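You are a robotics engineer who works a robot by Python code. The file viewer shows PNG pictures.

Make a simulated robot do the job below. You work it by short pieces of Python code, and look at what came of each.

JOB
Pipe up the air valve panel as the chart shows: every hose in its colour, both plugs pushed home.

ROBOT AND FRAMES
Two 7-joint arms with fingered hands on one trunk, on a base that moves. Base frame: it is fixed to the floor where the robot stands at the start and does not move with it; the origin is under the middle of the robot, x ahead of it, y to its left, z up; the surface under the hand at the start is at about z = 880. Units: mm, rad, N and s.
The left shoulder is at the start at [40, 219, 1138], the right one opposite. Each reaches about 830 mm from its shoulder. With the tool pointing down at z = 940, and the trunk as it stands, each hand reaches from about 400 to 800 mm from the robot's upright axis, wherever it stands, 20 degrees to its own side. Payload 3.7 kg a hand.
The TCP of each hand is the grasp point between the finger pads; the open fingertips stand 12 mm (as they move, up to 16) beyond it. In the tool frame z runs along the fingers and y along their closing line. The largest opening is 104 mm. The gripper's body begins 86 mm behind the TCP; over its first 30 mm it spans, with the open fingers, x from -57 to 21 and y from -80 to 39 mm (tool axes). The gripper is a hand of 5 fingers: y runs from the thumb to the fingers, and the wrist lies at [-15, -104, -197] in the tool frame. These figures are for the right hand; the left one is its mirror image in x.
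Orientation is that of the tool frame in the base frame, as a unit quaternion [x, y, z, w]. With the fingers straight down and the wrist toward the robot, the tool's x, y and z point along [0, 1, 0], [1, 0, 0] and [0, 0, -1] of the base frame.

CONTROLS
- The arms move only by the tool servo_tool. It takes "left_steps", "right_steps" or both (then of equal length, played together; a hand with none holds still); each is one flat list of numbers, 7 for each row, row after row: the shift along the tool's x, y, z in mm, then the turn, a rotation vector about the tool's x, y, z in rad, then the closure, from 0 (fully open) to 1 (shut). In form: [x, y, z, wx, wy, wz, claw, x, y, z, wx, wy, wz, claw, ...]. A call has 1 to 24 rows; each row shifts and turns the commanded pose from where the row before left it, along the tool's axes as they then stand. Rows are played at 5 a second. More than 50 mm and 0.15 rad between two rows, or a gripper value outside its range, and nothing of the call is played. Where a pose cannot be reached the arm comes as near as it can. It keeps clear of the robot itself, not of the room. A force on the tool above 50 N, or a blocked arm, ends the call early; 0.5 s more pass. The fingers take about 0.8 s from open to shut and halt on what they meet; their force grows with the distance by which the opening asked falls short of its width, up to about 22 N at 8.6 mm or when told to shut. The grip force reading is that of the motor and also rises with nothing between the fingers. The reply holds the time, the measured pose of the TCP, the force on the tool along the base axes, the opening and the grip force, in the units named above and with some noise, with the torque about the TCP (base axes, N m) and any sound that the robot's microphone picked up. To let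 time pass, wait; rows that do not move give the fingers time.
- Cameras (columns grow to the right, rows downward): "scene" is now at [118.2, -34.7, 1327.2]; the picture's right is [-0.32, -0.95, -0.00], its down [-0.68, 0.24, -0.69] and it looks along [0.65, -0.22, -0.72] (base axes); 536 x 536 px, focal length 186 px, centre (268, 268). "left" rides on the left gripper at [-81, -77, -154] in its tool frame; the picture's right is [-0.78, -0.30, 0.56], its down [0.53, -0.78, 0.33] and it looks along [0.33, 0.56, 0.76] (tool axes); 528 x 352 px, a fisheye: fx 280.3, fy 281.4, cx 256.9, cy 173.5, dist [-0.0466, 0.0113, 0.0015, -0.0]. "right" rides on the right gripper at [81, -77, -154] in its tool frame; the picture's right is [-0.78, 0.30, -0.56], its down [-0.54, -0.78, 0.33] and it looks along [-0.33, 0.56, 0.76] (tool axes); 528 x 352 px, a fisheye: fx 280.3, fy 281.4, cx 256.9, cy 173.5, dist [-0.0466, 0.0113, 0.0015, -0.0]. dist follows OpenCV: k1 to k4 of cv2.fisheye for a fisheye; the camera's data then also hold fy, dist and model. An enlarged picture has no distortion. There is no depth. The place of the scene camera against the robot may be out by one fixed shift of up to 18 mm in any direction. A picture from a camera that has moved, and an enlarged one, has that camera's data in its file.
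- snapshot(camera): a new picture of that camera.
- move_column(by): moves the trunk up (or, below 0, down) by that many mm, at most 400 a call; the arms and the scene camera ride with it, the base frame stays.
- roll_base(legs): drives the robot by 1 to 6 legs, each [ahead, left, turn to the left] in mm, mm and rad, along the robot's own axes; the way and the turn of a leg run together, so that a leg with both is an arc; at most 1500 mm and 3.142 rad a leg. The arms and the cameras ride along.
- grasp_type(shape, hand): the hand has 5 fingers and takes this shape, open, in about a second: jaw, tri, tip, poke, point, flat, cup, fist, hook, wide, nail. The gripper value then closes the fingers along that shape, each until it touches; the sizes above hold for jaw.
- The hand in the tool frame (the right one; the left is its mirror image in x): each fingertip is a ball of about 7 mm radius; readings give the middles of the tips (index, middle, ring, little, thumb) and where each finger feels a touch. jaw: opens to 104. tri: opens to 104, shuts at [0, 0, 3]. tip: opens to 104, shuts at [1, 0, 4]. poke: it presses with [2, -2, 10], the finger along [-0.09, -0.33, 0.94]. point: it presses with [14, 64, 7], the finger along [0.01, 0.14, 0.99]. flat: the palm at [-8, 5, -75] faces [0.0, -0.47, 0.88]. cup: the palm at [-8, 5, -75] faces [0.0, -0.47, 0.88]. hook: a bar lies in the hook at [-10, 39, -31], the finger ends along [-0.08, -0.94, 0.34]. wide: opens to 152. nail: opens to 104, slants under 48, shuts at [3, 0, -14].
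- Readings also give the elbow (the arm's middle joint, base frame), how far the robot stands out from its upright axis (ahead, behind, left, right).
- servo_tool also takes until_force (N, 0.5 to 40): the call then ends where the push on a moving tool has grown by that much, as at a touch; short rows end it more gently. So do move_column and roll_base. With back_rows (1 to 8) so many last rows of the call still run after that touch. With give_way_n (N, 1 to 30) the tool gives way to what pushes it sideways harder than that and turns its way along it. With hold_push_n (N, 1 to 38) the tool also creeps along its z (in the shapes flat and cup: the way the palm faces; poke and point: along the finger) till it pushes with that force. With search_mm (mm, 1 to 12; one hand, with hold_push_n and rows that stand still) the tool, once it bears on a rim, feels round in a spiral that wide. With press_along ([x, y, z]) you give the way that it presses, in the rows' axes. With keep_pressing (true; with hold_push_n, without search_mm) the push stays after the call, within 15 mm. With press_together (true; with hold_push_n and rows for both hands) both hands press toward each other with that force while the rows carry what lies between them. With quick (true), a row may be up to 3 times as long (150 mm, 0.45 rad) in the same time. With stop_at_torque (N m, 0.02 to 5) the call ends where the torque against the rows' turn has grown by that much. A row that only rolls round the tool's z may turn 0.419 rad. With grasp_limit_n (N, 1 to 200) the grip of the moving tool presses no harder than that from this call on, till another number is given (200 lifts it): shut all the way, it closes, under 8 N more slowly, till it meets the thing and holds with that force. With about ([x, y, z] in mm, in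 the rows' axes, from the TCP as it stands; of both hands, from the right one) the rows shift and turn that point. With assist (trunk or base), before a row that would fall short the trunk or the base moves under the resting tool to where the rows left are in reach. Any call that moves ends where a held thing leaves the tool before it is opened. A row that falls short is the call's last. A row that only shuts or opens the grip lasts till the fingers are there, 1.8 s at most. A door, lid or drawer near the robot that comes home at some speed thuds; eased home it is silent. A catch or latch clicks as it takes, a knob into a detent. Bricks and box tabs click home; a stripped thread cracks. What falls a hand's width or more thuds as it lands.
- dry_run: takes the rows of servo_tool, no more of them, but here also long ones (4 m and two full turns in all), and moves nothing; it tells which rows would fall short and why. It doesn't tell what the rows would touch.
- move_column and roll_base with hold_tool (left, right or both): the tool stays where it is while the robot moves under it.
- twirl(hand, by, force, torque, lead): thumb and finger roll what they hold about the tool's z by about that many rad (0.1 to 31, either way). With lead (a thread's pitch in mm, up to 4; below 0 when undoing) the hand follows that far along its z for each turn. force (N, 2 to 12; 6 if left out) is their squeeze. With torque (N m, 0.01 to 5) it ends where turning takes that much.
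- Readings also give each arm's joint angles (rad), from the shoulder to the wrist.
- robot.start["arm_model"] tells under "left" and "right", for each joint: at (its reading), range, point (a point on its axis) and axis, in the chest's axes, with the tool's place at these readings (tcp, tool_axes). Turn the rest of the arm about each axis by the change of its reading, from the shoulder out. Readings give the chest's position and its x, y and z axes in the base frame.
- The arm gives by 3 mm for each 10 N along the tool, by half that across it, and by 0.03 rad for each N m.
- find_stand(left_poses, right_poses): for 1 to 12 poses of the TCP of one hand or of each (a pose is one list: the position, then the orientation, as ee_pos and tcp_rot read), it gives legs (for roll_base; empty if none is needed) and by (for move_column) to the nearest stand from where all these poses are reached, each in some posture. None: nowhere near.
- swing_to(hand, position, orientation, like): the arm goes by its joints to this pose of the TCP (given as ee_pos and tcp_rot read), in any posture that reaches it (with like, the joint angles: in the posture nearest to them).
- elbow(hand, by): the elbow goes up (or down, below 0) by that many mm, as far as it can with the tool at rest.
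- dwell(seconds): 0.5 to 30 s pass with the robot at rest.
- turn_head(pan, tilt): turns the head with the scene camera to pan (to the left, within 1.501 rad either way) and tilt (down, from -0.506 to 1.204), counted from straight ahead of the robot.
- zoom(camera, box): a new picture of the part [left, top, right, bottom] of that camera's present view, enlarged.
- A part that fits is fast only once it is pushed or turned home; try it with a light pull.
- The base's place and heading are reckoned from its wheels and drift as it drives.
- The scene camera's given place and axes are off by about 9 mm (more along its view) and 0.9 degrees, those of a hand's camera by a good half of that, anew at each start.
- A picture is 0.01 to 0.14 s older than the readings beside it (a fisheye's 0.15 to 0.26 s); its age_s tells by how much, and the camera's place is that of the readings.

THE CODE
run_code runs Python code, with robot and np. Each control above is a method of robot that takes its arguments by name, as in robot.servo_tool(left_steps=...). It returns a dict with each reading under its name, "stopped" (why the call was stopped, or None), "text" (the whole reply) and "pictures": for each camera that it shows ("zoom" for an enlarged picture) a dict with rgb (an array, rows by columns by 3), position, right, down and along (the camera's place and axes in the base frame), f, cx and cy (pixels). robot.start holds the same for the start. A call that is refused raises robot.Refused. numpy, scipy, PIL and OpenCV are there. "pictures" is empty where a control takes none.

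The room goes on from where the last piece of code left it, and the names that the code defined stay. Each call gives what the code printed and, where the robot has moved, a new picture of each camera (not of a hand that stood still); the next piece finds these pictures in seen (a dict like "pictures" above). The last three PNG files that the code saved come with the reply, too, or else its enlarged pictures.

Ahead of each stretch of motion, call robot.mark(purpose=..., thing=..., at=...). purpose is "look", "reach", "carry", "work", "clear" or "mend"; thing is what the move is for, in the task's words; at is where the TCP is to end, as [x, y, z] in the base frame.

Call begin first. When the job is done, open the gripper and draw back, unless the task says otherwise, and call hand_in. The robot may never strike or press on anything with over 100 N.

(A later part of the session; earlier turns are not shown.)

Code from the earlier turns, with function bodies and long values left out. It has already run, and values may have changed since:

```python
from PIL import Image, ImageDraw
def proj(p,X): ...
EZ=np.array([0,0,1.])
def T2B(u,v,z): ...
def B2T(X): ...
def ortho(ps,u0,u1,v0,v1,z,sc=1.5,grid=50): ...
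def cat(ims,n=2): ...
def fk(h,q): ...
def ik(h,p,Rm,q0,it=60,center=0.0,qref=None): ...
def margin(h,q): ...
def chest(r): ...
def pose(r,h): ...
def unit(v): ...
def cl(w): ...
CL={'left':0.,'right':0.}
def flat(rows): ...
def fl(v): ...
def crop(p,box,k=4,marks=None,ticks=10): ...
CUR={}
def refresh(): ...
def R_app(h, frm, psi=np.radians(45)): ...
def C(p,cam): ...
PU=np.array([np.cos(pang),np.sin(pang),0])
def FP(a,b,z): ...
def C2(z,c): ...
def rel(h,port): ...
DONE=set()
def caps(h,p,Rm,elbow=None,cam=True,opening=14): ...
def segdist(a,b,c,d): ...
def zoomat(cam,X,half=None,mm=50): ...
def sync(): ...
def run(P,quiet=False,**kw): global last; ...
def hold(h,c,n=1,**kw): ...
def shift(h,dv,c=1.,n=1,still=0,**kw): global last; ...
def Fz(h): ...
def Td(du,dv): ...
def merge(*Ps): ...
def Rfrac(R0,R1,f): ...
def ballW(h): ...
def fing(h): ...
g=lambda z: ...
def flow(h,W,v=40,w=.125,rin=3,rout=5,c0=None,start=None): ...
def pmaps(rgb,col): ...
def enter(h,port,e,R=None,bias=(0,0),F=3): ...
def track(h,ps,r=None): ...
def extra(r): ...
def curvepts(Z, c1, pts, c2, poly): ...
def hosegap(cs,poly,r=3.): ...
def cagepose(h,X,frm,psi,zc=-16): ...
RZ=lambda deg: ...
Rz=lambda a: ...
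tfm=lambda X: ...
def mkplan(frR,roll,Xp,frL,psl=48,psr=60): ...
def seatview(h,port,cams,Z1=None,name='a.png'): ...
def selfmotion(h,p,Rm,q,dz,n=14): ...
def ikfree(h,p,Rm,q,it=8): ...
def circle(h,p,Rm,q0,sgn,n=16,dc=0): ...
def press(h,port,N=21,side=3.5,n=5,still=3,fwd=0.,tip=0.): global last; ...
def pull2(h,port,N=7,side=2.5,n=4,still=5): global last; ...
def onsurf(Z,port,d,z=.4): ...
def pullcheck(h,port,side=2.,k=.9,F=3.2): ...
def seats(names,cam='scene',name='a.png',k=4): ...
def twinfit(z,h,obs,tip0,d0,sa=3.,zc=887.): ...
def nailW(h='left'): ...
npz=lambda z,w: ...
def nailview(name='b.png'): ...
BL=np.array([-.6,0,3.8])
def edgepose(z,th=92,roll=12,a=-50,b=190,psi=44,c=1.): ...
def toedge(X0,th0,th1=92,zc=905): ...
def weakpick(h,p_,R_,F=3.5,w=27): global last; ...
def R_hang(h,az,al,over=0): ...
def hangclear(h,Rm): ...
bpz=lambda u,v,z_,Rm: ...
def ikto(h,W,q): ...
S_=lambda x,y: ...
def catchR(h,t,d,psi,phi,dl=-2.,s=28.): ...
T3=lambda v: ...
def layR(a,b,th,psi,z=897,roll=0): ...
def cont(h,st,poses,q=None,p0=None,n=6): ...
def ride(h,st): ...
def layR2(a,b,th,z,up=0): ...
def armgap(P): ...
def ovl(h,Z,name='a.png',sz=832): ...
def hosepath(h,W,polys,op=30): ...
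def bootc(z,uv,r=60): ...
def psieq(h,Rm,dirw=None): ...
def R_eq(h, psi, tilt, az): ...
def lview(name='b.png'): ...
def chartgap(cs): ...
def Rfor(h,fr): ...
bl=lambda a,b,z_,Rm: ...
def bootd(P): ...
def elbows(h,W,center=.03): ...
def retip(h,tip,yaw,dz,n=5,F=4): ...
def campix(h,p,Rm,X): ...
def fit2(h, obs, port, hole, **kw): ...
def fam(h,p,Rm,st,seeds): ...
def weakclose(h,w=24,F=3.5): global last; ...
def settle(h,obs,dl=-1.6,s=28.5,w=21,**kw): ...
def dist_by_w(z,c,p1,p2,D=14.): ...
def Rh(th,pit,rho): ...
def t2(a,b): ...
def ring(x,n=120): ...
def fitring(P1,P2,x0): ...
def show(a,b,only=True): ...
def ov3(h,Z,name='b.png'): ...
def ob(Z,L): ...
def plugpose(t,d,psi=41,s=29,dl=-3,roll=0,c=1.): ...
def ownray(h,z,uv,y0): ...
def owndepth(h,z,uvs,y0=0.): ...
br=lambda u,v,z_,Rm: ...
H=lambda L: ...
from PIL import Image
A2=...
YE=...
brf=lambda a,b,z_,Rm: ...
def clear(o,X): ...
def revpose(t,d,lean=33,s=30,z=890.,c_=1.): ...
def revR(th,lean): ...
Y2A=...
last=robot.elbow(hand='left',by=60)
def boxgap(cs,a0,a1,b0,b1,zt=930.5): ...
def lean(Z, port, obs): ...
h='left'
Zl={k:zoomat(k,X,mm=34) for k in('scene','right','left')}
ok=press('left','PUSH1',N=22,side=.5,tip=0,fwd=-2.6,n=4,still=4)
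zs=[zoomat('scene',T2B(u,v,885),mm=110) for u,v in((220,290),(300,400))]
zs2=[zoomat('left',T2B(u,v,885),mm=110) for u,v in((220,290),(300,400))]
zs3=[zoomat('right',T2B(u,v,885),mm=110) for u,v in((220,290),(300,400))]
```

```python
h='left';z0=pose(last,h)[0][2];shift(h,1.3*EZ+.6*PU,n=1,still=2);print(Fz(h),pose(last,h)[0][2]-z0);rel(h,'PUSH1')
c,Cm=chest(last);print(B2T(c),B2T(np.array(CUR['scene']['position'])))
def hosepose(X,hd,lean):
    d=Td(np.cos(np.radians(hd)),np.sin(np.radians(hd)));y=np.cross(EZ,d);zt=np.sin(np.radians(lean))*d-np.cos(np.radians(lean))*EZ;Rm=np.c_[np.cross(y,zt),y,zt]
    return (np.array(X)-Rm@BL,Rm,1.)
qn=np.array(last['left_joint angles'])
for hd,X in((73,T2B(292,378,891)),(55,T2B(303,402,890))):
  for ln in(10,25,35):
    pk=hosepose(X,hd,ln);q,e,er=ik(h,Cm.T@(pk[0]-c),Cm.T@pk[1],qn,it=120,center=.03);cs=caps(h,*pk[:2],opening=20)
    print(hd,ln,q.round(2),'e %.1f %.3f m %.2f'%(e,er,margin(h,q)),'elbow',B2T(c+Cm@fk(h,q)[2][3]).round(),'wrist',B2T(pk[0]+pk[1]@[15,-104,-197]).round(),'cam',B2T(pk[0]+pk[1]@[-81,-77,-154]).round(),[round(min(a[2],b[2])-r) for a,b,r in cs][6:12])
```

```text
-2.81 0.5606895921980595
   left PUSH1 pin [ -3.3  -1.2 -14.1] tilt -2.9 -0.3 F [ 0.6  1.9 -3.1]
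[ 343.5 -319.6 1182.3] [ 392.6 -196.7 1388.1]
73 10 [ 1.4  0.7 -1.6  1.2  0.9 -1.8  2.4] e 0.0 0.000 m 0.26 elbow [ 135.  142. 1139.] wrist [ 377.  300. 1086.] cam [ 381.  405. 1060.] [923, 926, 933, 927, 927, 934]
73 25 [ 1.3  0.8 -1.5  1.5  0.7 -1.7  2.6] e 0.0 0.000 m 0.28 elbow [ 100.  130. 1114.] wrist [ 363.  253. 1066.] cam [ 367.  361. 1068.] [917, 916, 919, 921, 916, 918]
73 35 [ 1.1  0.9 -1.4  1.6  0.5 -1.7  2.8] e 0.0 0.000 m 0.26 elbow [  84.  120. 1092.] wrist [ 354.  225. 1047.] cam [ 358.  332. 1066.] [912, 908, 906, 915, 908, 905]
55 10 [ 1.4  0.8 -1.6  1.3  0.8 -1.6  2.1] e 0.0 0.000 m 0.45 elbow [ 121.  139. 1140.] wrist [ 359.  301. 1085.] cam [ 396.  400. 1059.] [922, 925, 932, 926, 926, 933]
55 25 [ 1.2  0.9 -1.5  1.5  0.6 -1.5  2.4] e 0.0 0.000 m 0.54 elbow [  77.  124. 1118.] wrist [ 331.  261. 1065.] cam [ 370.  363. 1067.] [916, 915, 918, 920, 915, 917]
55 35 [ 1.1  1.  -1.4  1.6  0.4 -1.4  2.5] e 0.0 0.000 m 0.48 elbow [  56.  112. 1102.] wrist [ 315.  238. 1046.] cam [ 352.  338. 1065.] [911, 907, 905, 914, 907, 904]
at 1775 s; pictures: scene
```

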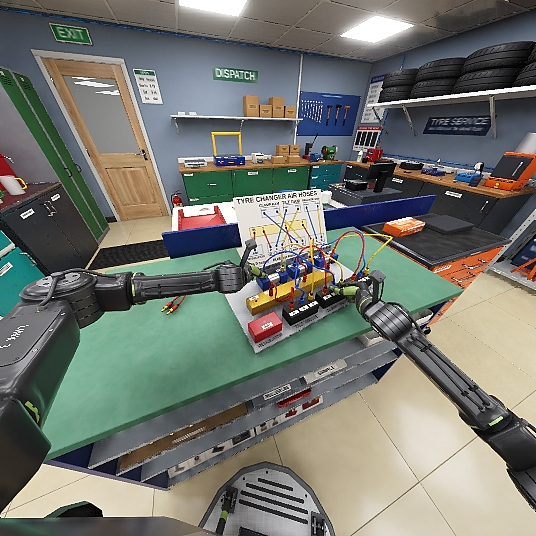

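```python
DONE.add('PUSH1');pw=T2B(610,0,1070);Rwait=R_app('right',50,np.radians(41))
pk=hosepose(T2B(292,380,891),70,25)
robot.mark(purpose='clear',thing='blue plugs in clamp valve A and clamp ram PUSH',at=fl(pw))
def both(dl,dr,cL,cR,n=1,still=1):
    global last
    rows={}
    for k,dv,c_ in(('left',dl,cL),('right',dr,cR)):
        s=pose(last,k)[1].T@np.array(dv,float)/n;rows[k+'_steps']=flat([[*s,0,0,0,c_]]*n+[[0,0,0,0,0,0,c_]]*still);CL[k]=c_
    last=robot.servo_tool(**rows);print(extra(last));sync();print(Fz('left'),Fz('right'))
both(-3.5*EZ,-2*EZ,1.,1.,still=0);both(0*EZ,0*EZ,cl(20),cl(21))
pp,RR=pose(last,'left');n_=unit(RR[:,2]*[1,1,0])
WL=flow('left',[(pp+9*EZ-13*n_,RR,cl(21)),(pp+42*EZ-50*n_,Rfrac(RR,pk[1],.08),cl(24)),(T2B(400,285,1000),Rfrac(RR,pk[1],.45),cl(26)),(T2B(315,350,972),Rfrac(RR,pk[1],.9),cl(26)),(pk[0]+45*EZ,pk[1],cl(26))],v=34,rin=2,rout=5)
pp,RR=pose(last,'right');n_=unit(RR[:,2]*[1,1,0])
WR=flow('right',[(pp+6*EZ-15*n_,RR,cl(22)),(pp+30*EZ-62*n_,Rfrac(RR,Rwait,.15),cl(26)),(FP(215,-120,1030),Rfrac(RR,Rwait,.55),cl(30)),(pw,Rwait,cl(32))],v=30,rin=2,rout=4)
P=merge({'left':WL},{'right':WR});track('left',P['left']);track('right',P['right']);print(len(WL),len(WR),min(armgap(P)));elbows('left',P['left'],0.);hosepath('right',P['right'],[A2,YE,Y2A],op=24)
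print([round(min(segdist(a,b,FP(20,236,885),FP(20,300,1190))-r for a,b,r in caps('left',x[0],x[1],opening=24))) for x in P['left']])
```

```text
[]
-0.1 1.8
[]
2.04 1.89
  track left end [ 1.35  0.88 -1.48  1.54  0.72 -1.76  2.54] min margin 0.22 maxerr 0.0 elbow over table z 1119
  track right end [ 1.06  0.9  -0.88  2.34  1.03 -1.21  1.56] min margin 0.17 maxerr 0.0 elbow over table z 9999
15 13 215
[[ 127   83   57   74   87]
 [ 136  131  123  129  132]
 [1122 1151 1166 1168 1158]]
[[  12   25   47   69   87   97  106  111  116  126  139  151  161  167
   168]
 [  70   78   92  105  114  119  122  116  111  110  114  120  126  130
   132]
 [   8   13   29   48   68   90  112  129  146  165  180  191  201  207
   209]
 [ 921  928  941  956  974  992 1009 1023 1036 1039 1040 1042 1043 1044
  1045]]
[52, 56, 65, 66, 73, 90, 107, 114, 120, 113, 99, 92, 88, 87, 87]
at 1778 s; pictures: scene, right, left
```

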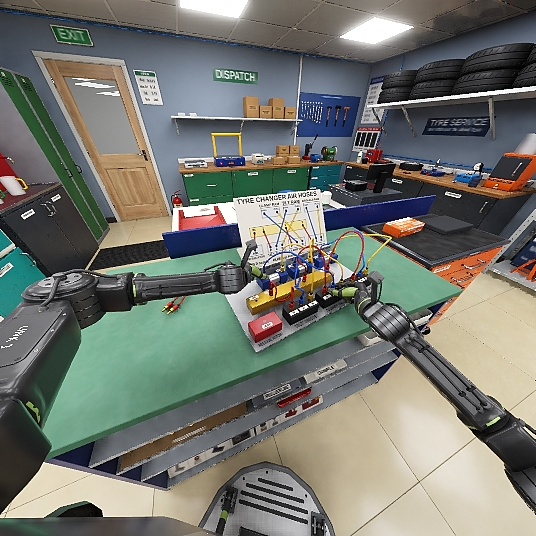

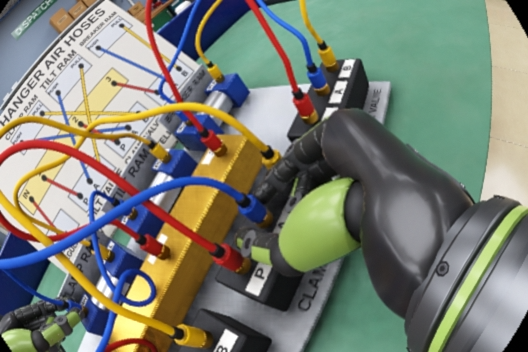

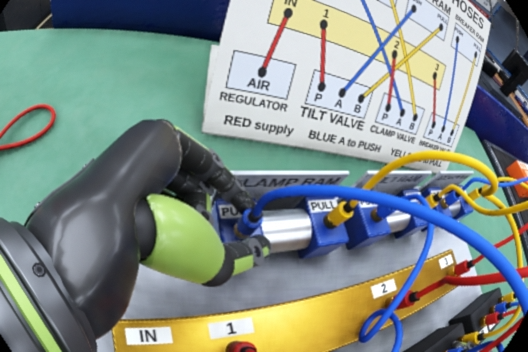

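```python
seats(['B1','P2','M2','M3','P3','A3','B3','B2'],cam='right',name='a.png')
robot.mark(purpose='reach',thing='red hose for regulator AIR to manifold IN',at=fl(P['left'][-1][0]))
run(P);fing('left');print(B2T(np.array(last['left_elbow'])),np.round(last['left_joint angles'],2));refresh()
zs=[zoomat('scene',T2B(u,v,885),mm=90) for u,v in((240,310),(305,390))];zl=[zoomat('left',T2B(u,v,885),mm=90) for u,v in((240,310),(305,390))]
cat([ortho([C(z,k) for z in zz],180,380,250,450,887,sc=4.5) for k,zz in(('scene',zs),('left',zl))],2).save('b.png')
seats(['A2','P2','B2','B1','PUSH1','PULL1','M2','P3'],cam='scene',name='c.png')
```

```text
left err [-0.4  3.  -1.5] rot 0.006
   right err [ 5.2  1.3 -0. ] rot 0.004
  left tips [-0.2, 20.4, 3.7]  [0.4, -21.4, 3.1] touch None w 24.1 ff 0.1 F [-0.5, 0.1, 0.0]
[  89.8  131.9 1153.7] [ 1.4  0.9 -1.6  1.5  0.8 -1.7  2.6]
at 1781 s; pictures: scene, right, left, a.png, b.png, c.png
```

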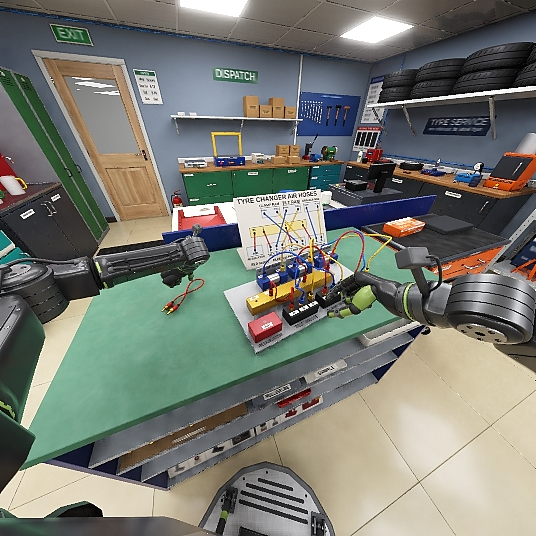

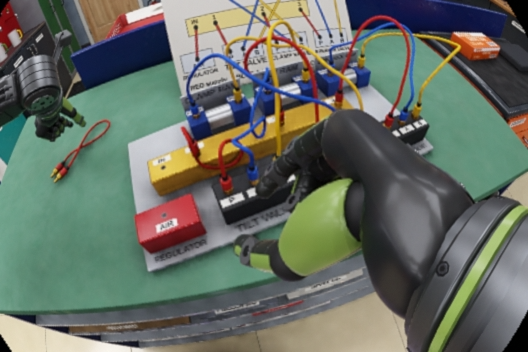

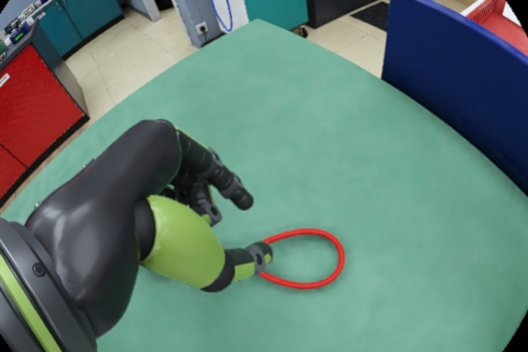

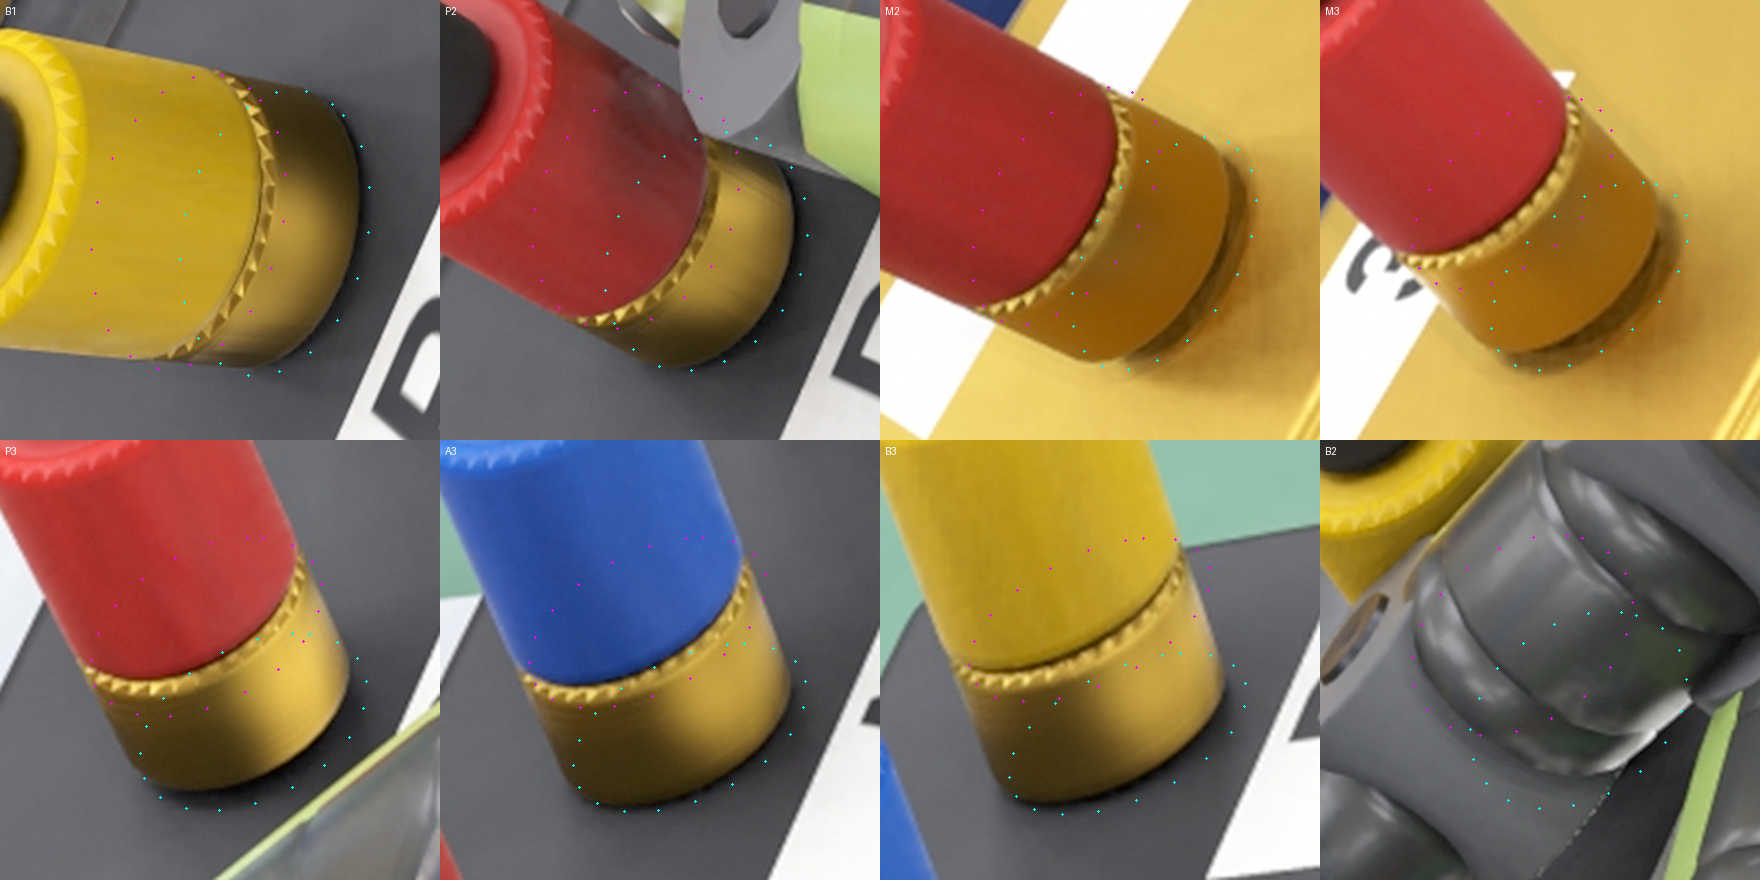

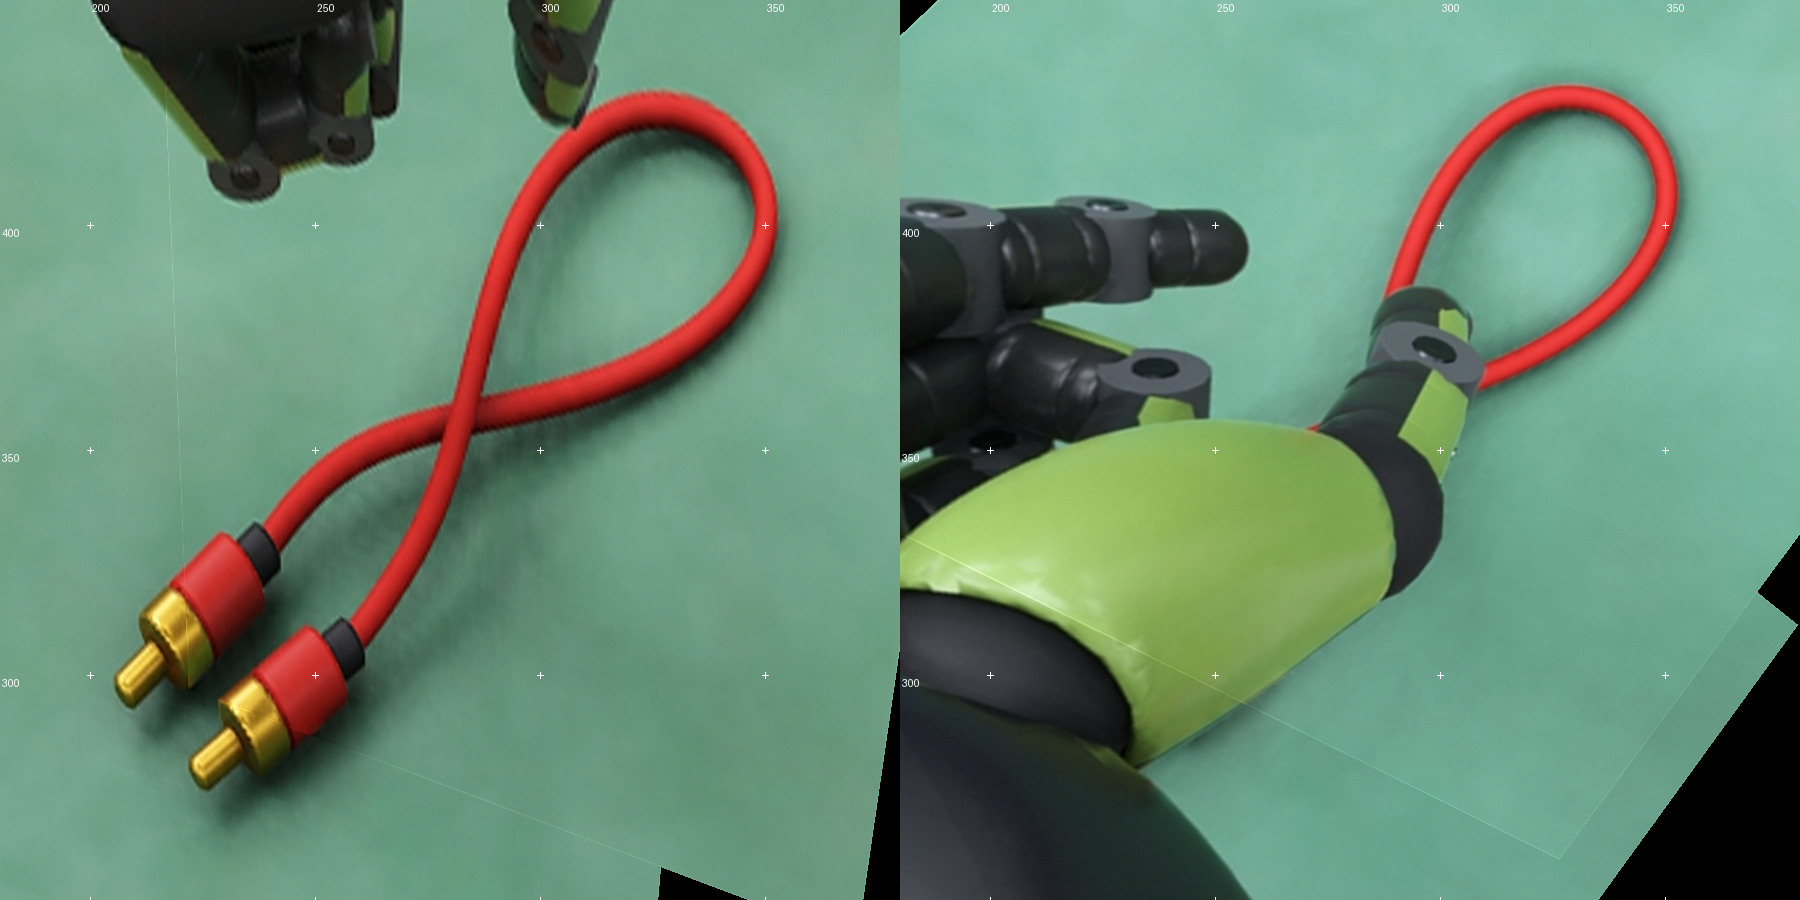

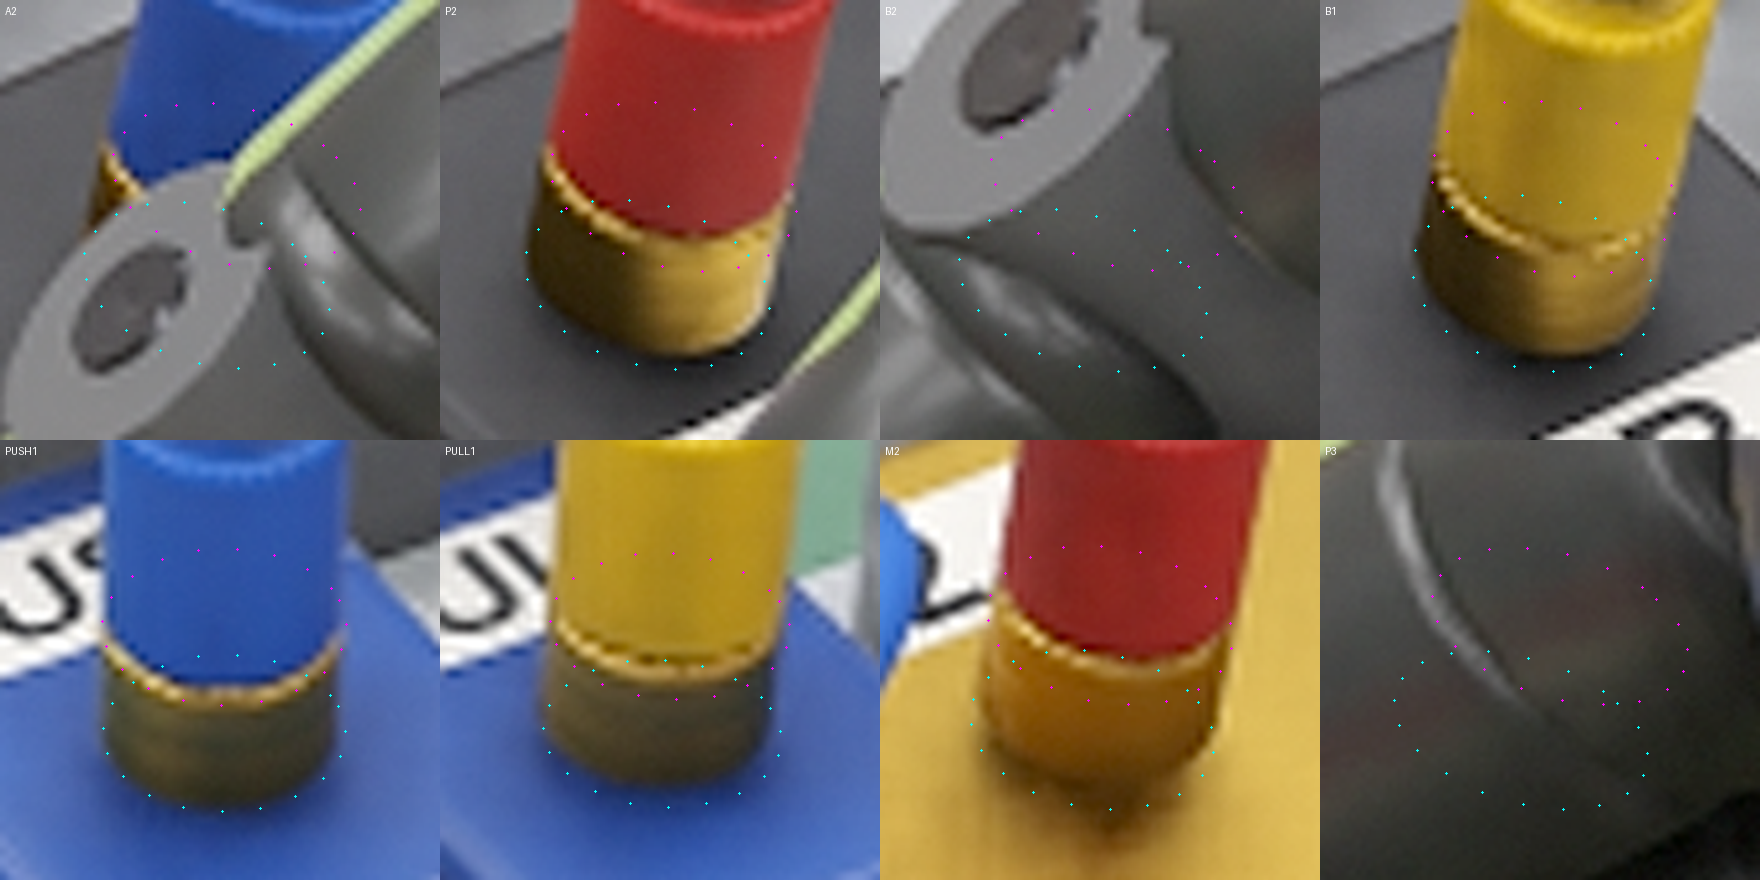

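```python
zr=[zoomat('right',T2B(u,v,885),mm=90) for u,v in((240,310),(305,390))]
cat([ortho([C(z,k) for z in zz],180,380,250,450,887,sc=4.5) for k,zz in(('scene',zs),('right',zr))],2).save('b.png')
for k in('scene','left','right'): print(B2T(np.array(CUR[k]['position'])))
```

```text
[ 391.6 -197.9 1388.9]
[ 365.2  363.1 1111.5]
[ 608.5  -84.1 1239.3]
at 1781 s; pictures: b.png
```

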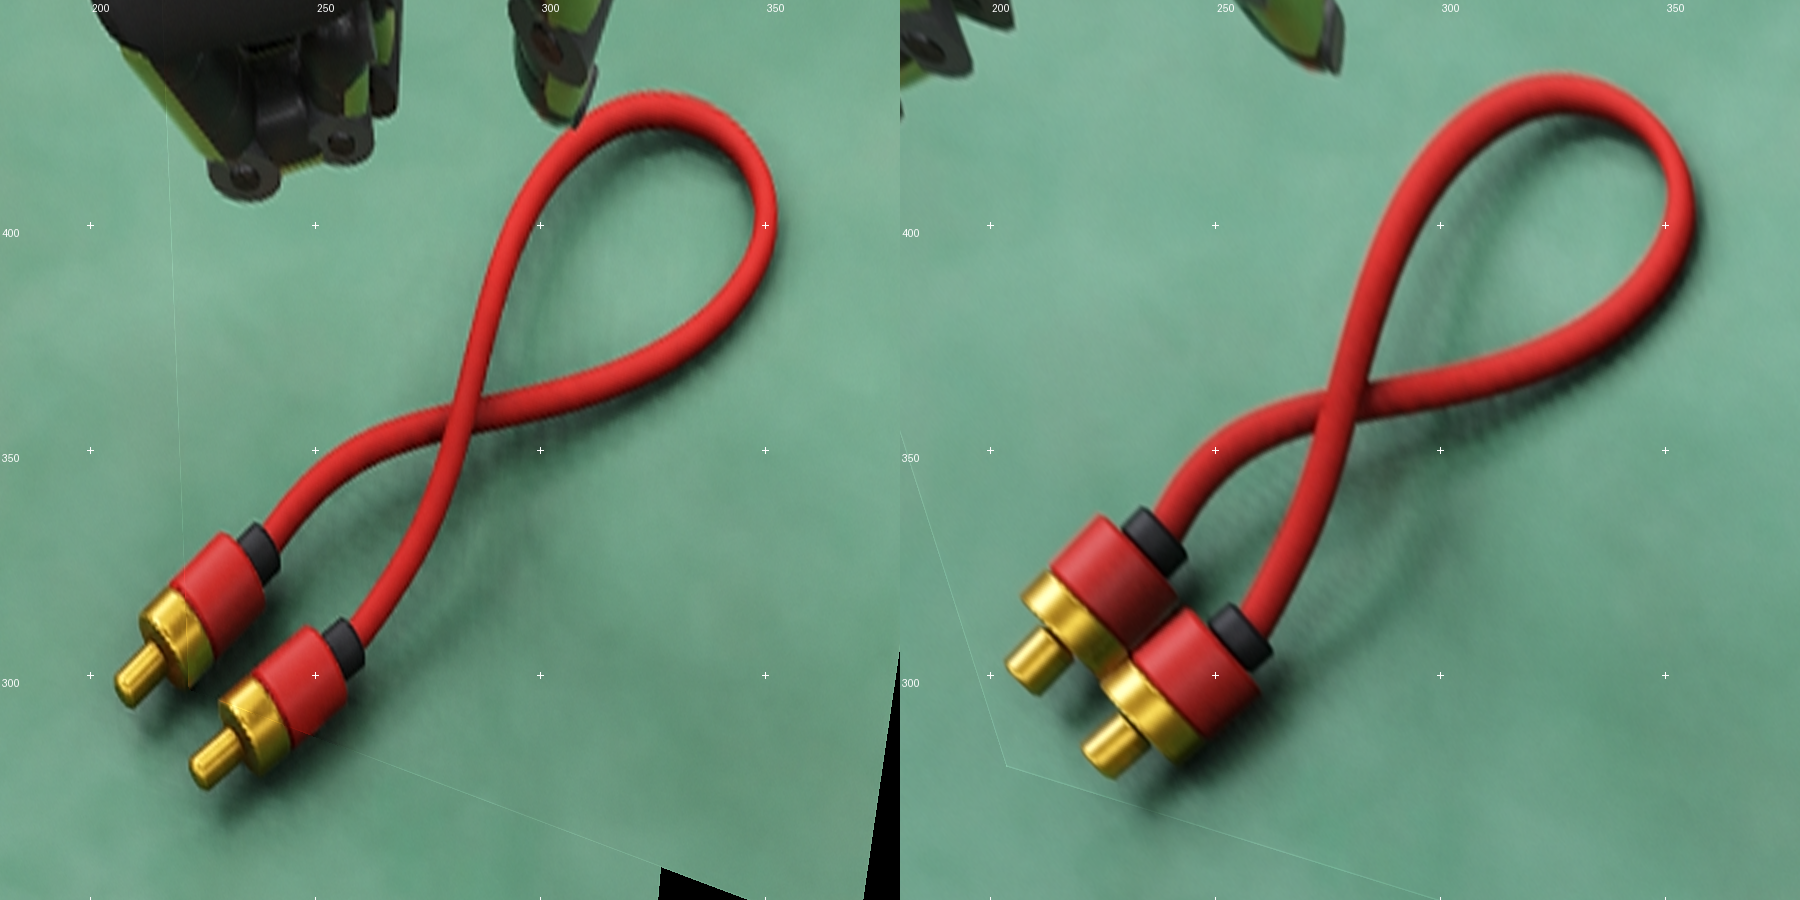

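```python
h='left';XH=T2B(292,387,890.5);pk=hosepose(XH,68,25)
W=flow(h,[(pk[0]+14*EZ,pk[1],cl(21)),(pk[0]+1*EZ,pk[1],cl(19))],v=10,rin=1,rout=3);track(h,W)
robot.mark(purpose='reach',thing='red hose for regulator AIR to manifold IN',at=fl(pk[0]))
run({h:W});fing(h);print(B2T(ballW(h)));refresh()
Z={k:zoomat(k,XH,mm=28) for k in('scene','right','left')}
def mk(z,k,pts):
    im=Image.fromarray(g(z)['rgb']);d_=ImageDraw.Draw(im);pc=C2(z,k) if k==h else C(z,k)
    for X,col in pts:
        u,v=proj(pc,X);d_.ellipse([u-2,v-2,u+2,v+2],outline=col)
    return dict(z,rgb=np.array(im))
pp,RR=pose(last,h);ft=np.array(last[h+'_fingertips']);pts=[(pp+RR@ft[0],'cyan'),(pp+RR@ft[4],'cyan'),(pp+RR@(ft[0]+ft[4])/2,'yellow')]
cat([crop(mk(z,k,pts),(100,60,420,460),2,ticks=20) for k,z in Z.items()],3).save('a.png')
```

```text
track left end [ 1.33  0.87 -1.58  1.48  0.71 -1.62  2.58] min margin 0.32 maxerr 0.0 elbow over table z 1130
   left err [ 0.9 -1.3 -0.3] rot 0.006
  left tips [-0.3, 17.1, 3.8]  [0.3, -18.1, 2.9] touch None w 18.7 ff 0.0 F [0.3, 0.5, 0.2]
[293.  385.9 891.2]
at 1783 s; pictures: scene, left, a.png
```

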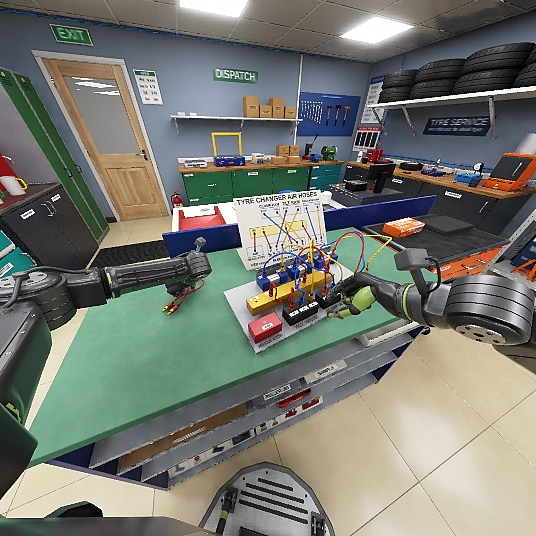

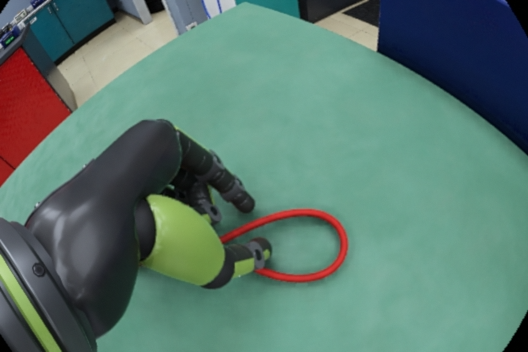

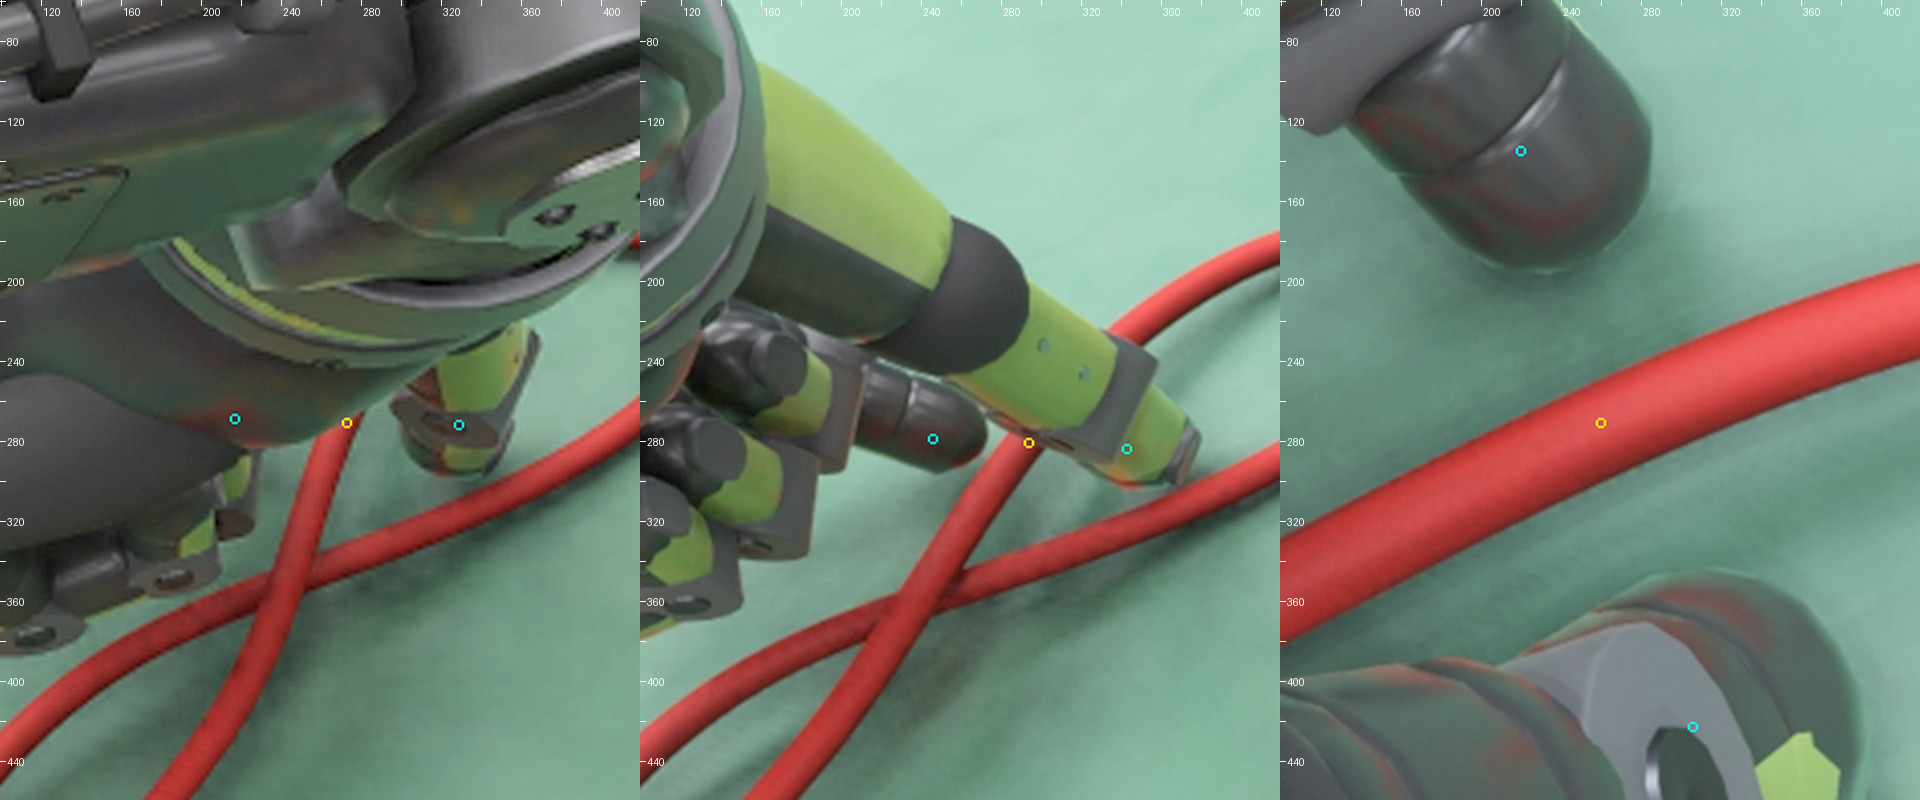

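```python
shift(h,-1.*EZ,c=cl(14),n=1);hold(h,1.,n=2,grasp_limit_n=10);fing(h);print(B2T(ballW(h)));refresh()
Z={k:zoomat(k,XH,mm=22) for k in('scene','right','left')}
pp,RR=pose(last,h);ft=np.array(last[h+'_fingertips']);pts=[(pp+RR@ft[0],'cyan'),(pp+RR@ft[4],'cyan'),(pp+RR@(ft[0]+ft[4])/2,'yellow')]
cat([crop(mk(z,k,pts),(100,60,420,460),2,ticks=20) for k,z in Z.items()],3).save('a.png')
```

```text
left tips [-2.1, 6.1, 5.1]  [0.0, -9.6, 4.3] touch None w 0.0 ff 10.3 F [-1.5, -0.6, 0.2]
[292.8 385.9 890.9]
at 1786 s; pictures: scene, left, a.png
```

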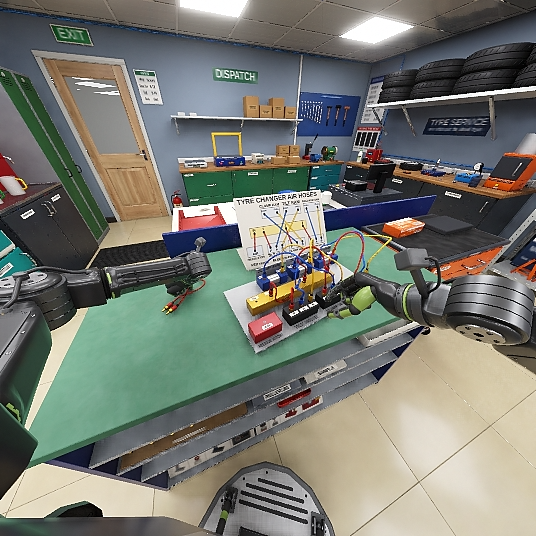

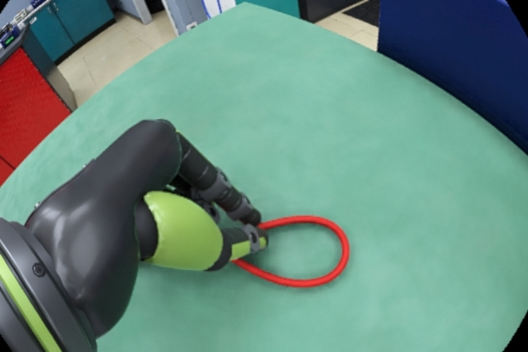

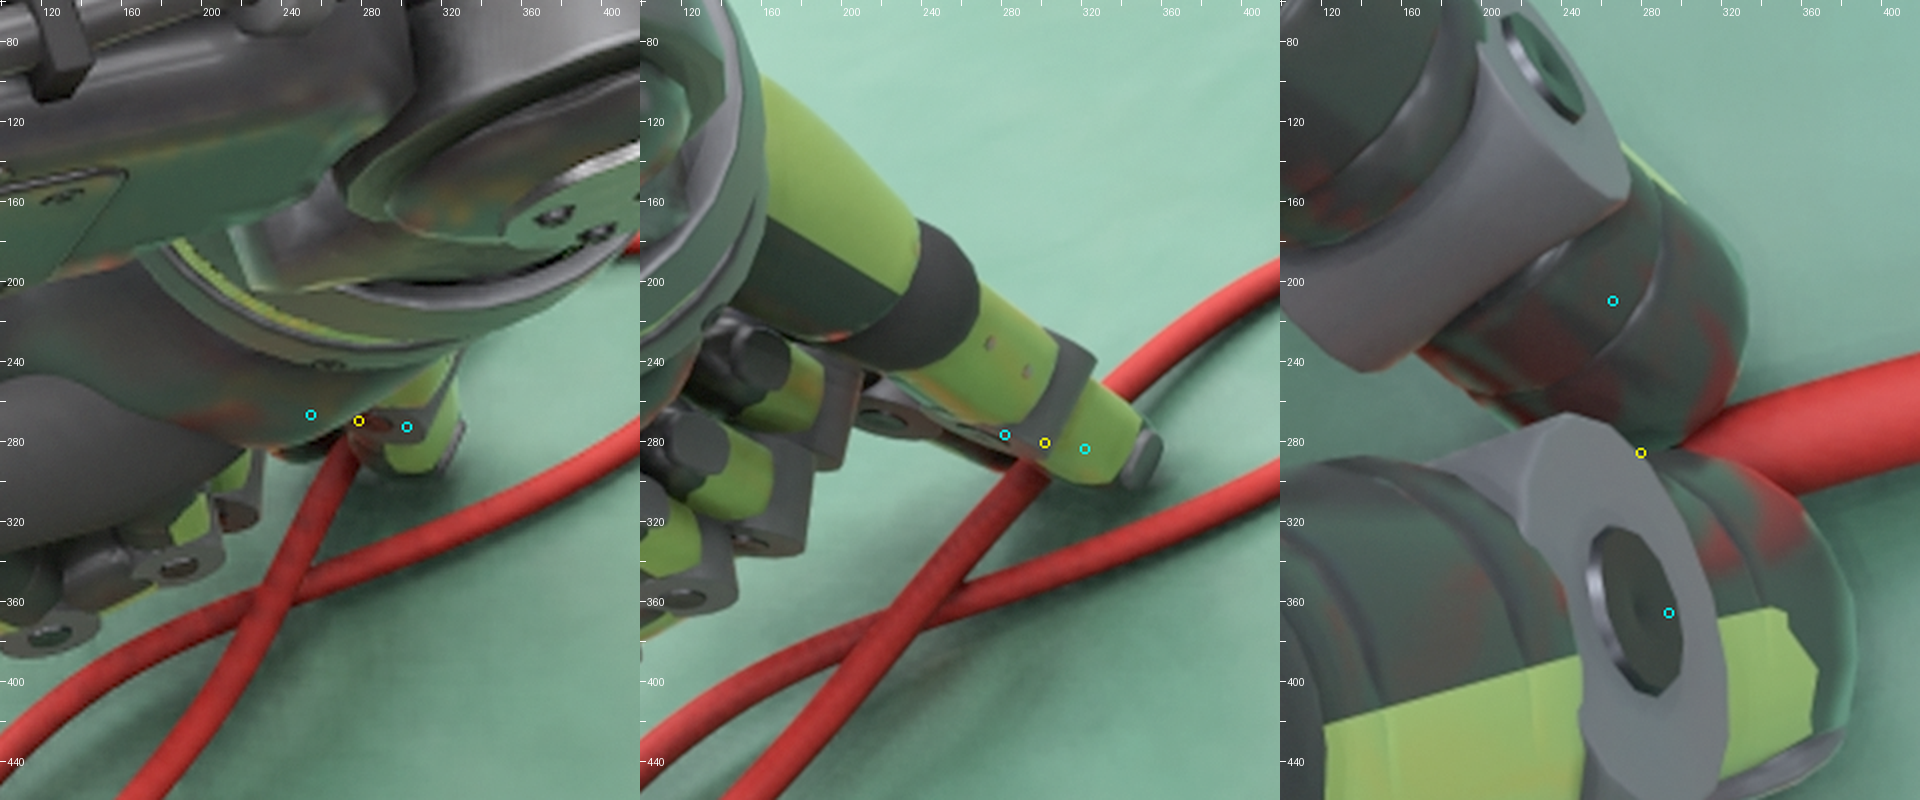

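```python
robot.mark(purpose='mend',thing='red hose for regulator AIR to manifold IN',at=fl(pose(last,h)[0]-3*EZ))
shift(h,0*EZ,c=cl(17),n=1,still=1);dH=Td(np.cos(np.radians(68)),np.sin(np.radians(68)))
shift(h,-4.5*EZ-3*dH,c=cl(17),n=3,until_force=2);fing(h);print(B2T(ballW(h)));refresh()
def hview(mm=22):
    X=ballW(h);Z={k:zoomat(k,X,mm=mm) for k in('scene','right','left')}
    pp,RR=pose(last,h);ft=np.array(last[h+'_fingertips']);pts=[(pp+RR@ft[0],'cyan'),(pp+RR@ft[4],'cyan'),(pp+RR@(ft[0]+ft[4])/2,'yellow')]
    cat([crop(mk(z,k,pts),(100,60,420,460),2,ticks=20) for k,z in Z.items()],3).save('a.png');return Z
Z=hview()
```

```text
>> ["stopped in row 3 (left hand): the force on the tool changed by as much as was asked; the commanded pose now lies on the row's line, as far along as the tool got"]
  left tips [-2.0, 16.0, 4.1]  [0.2, -16.4, 3.5] touch [None, None, None, None, [4.1, -18.7, 11.2]] w 19.1 ff 0.0 F [0.4, 0.1, 1.7]
[291.4 384.7 889.7]
at 1788 s; pictures: scene, left, a.png
```

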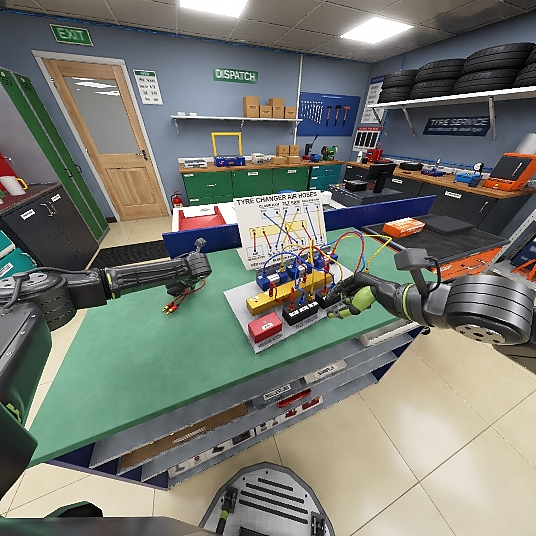

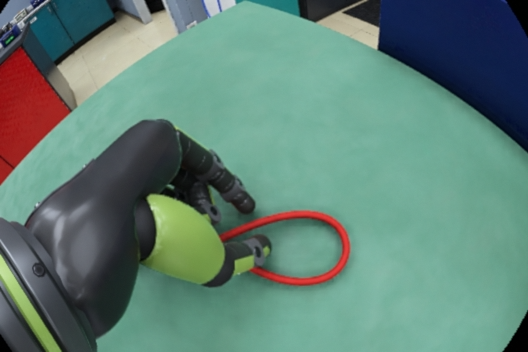

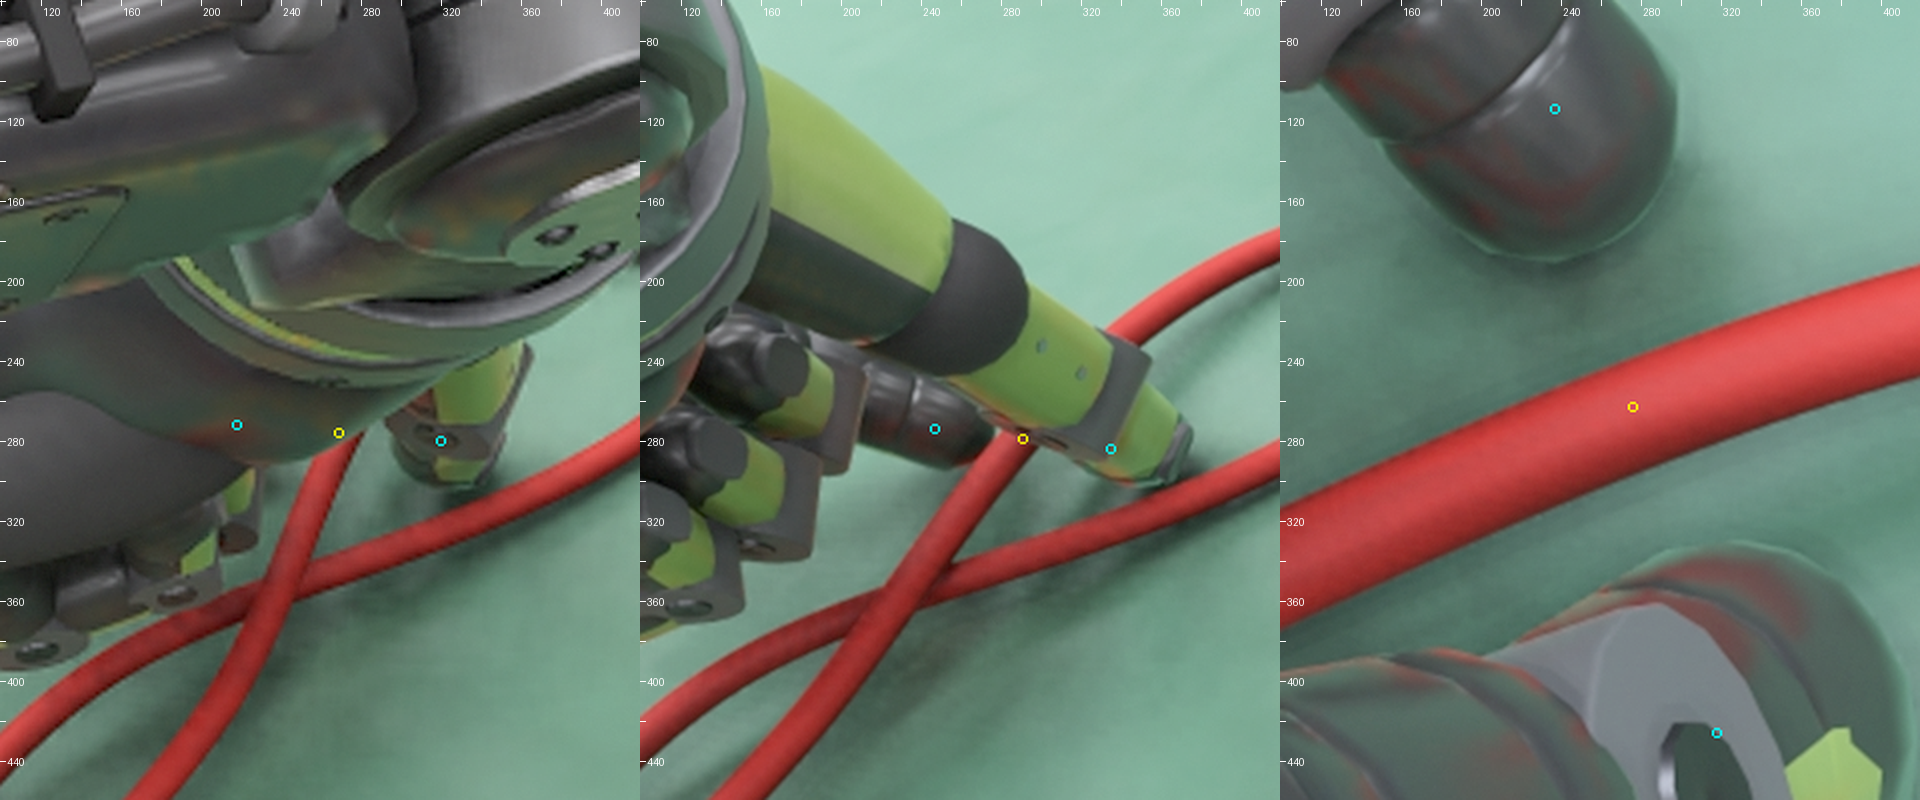

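```python
X2=T2B(277,333,890.2);pk=hosepose(X2,64,18)
W=flow(h,[hosepose(T2B(290,380,902),68,25)[:2]+(cl(18),),hosepose(T2B(281,345,903),66,20)[:2]+(cl(17),),(pk[0]+5*EZ,pk[1],cl(15)),(pk[0]+.8*EZ,pk[1],cl(15))],v=11,rin=1,rout=3);track(h,W)
robot.mark(purpose='mend',thing='red hose for regulator AIR to manifold IN',at=fl(pk[0]))
run({h:W});fing(h);print(B2T(ballW(h)));refresh();Z=hview(26)
```

```text
track left end [ 1.33  0.96 -1.59  1.69  0.78 -1.71  2.54] min margin 0.29 maxerr 0.0 elbow over table z 1137
   left err [ 1.4  1.4 -0.5] rot 0.003
  left tips [-0.6, 13.3, 2.3]  [0.2, -16.4, 3.5] touch None w 16.8 ff 0.1 F [-1.1, 0.6, 0.4]
[278.2 334.6 890.5]
at 1791 s; pictures: scene, left, a.png
```

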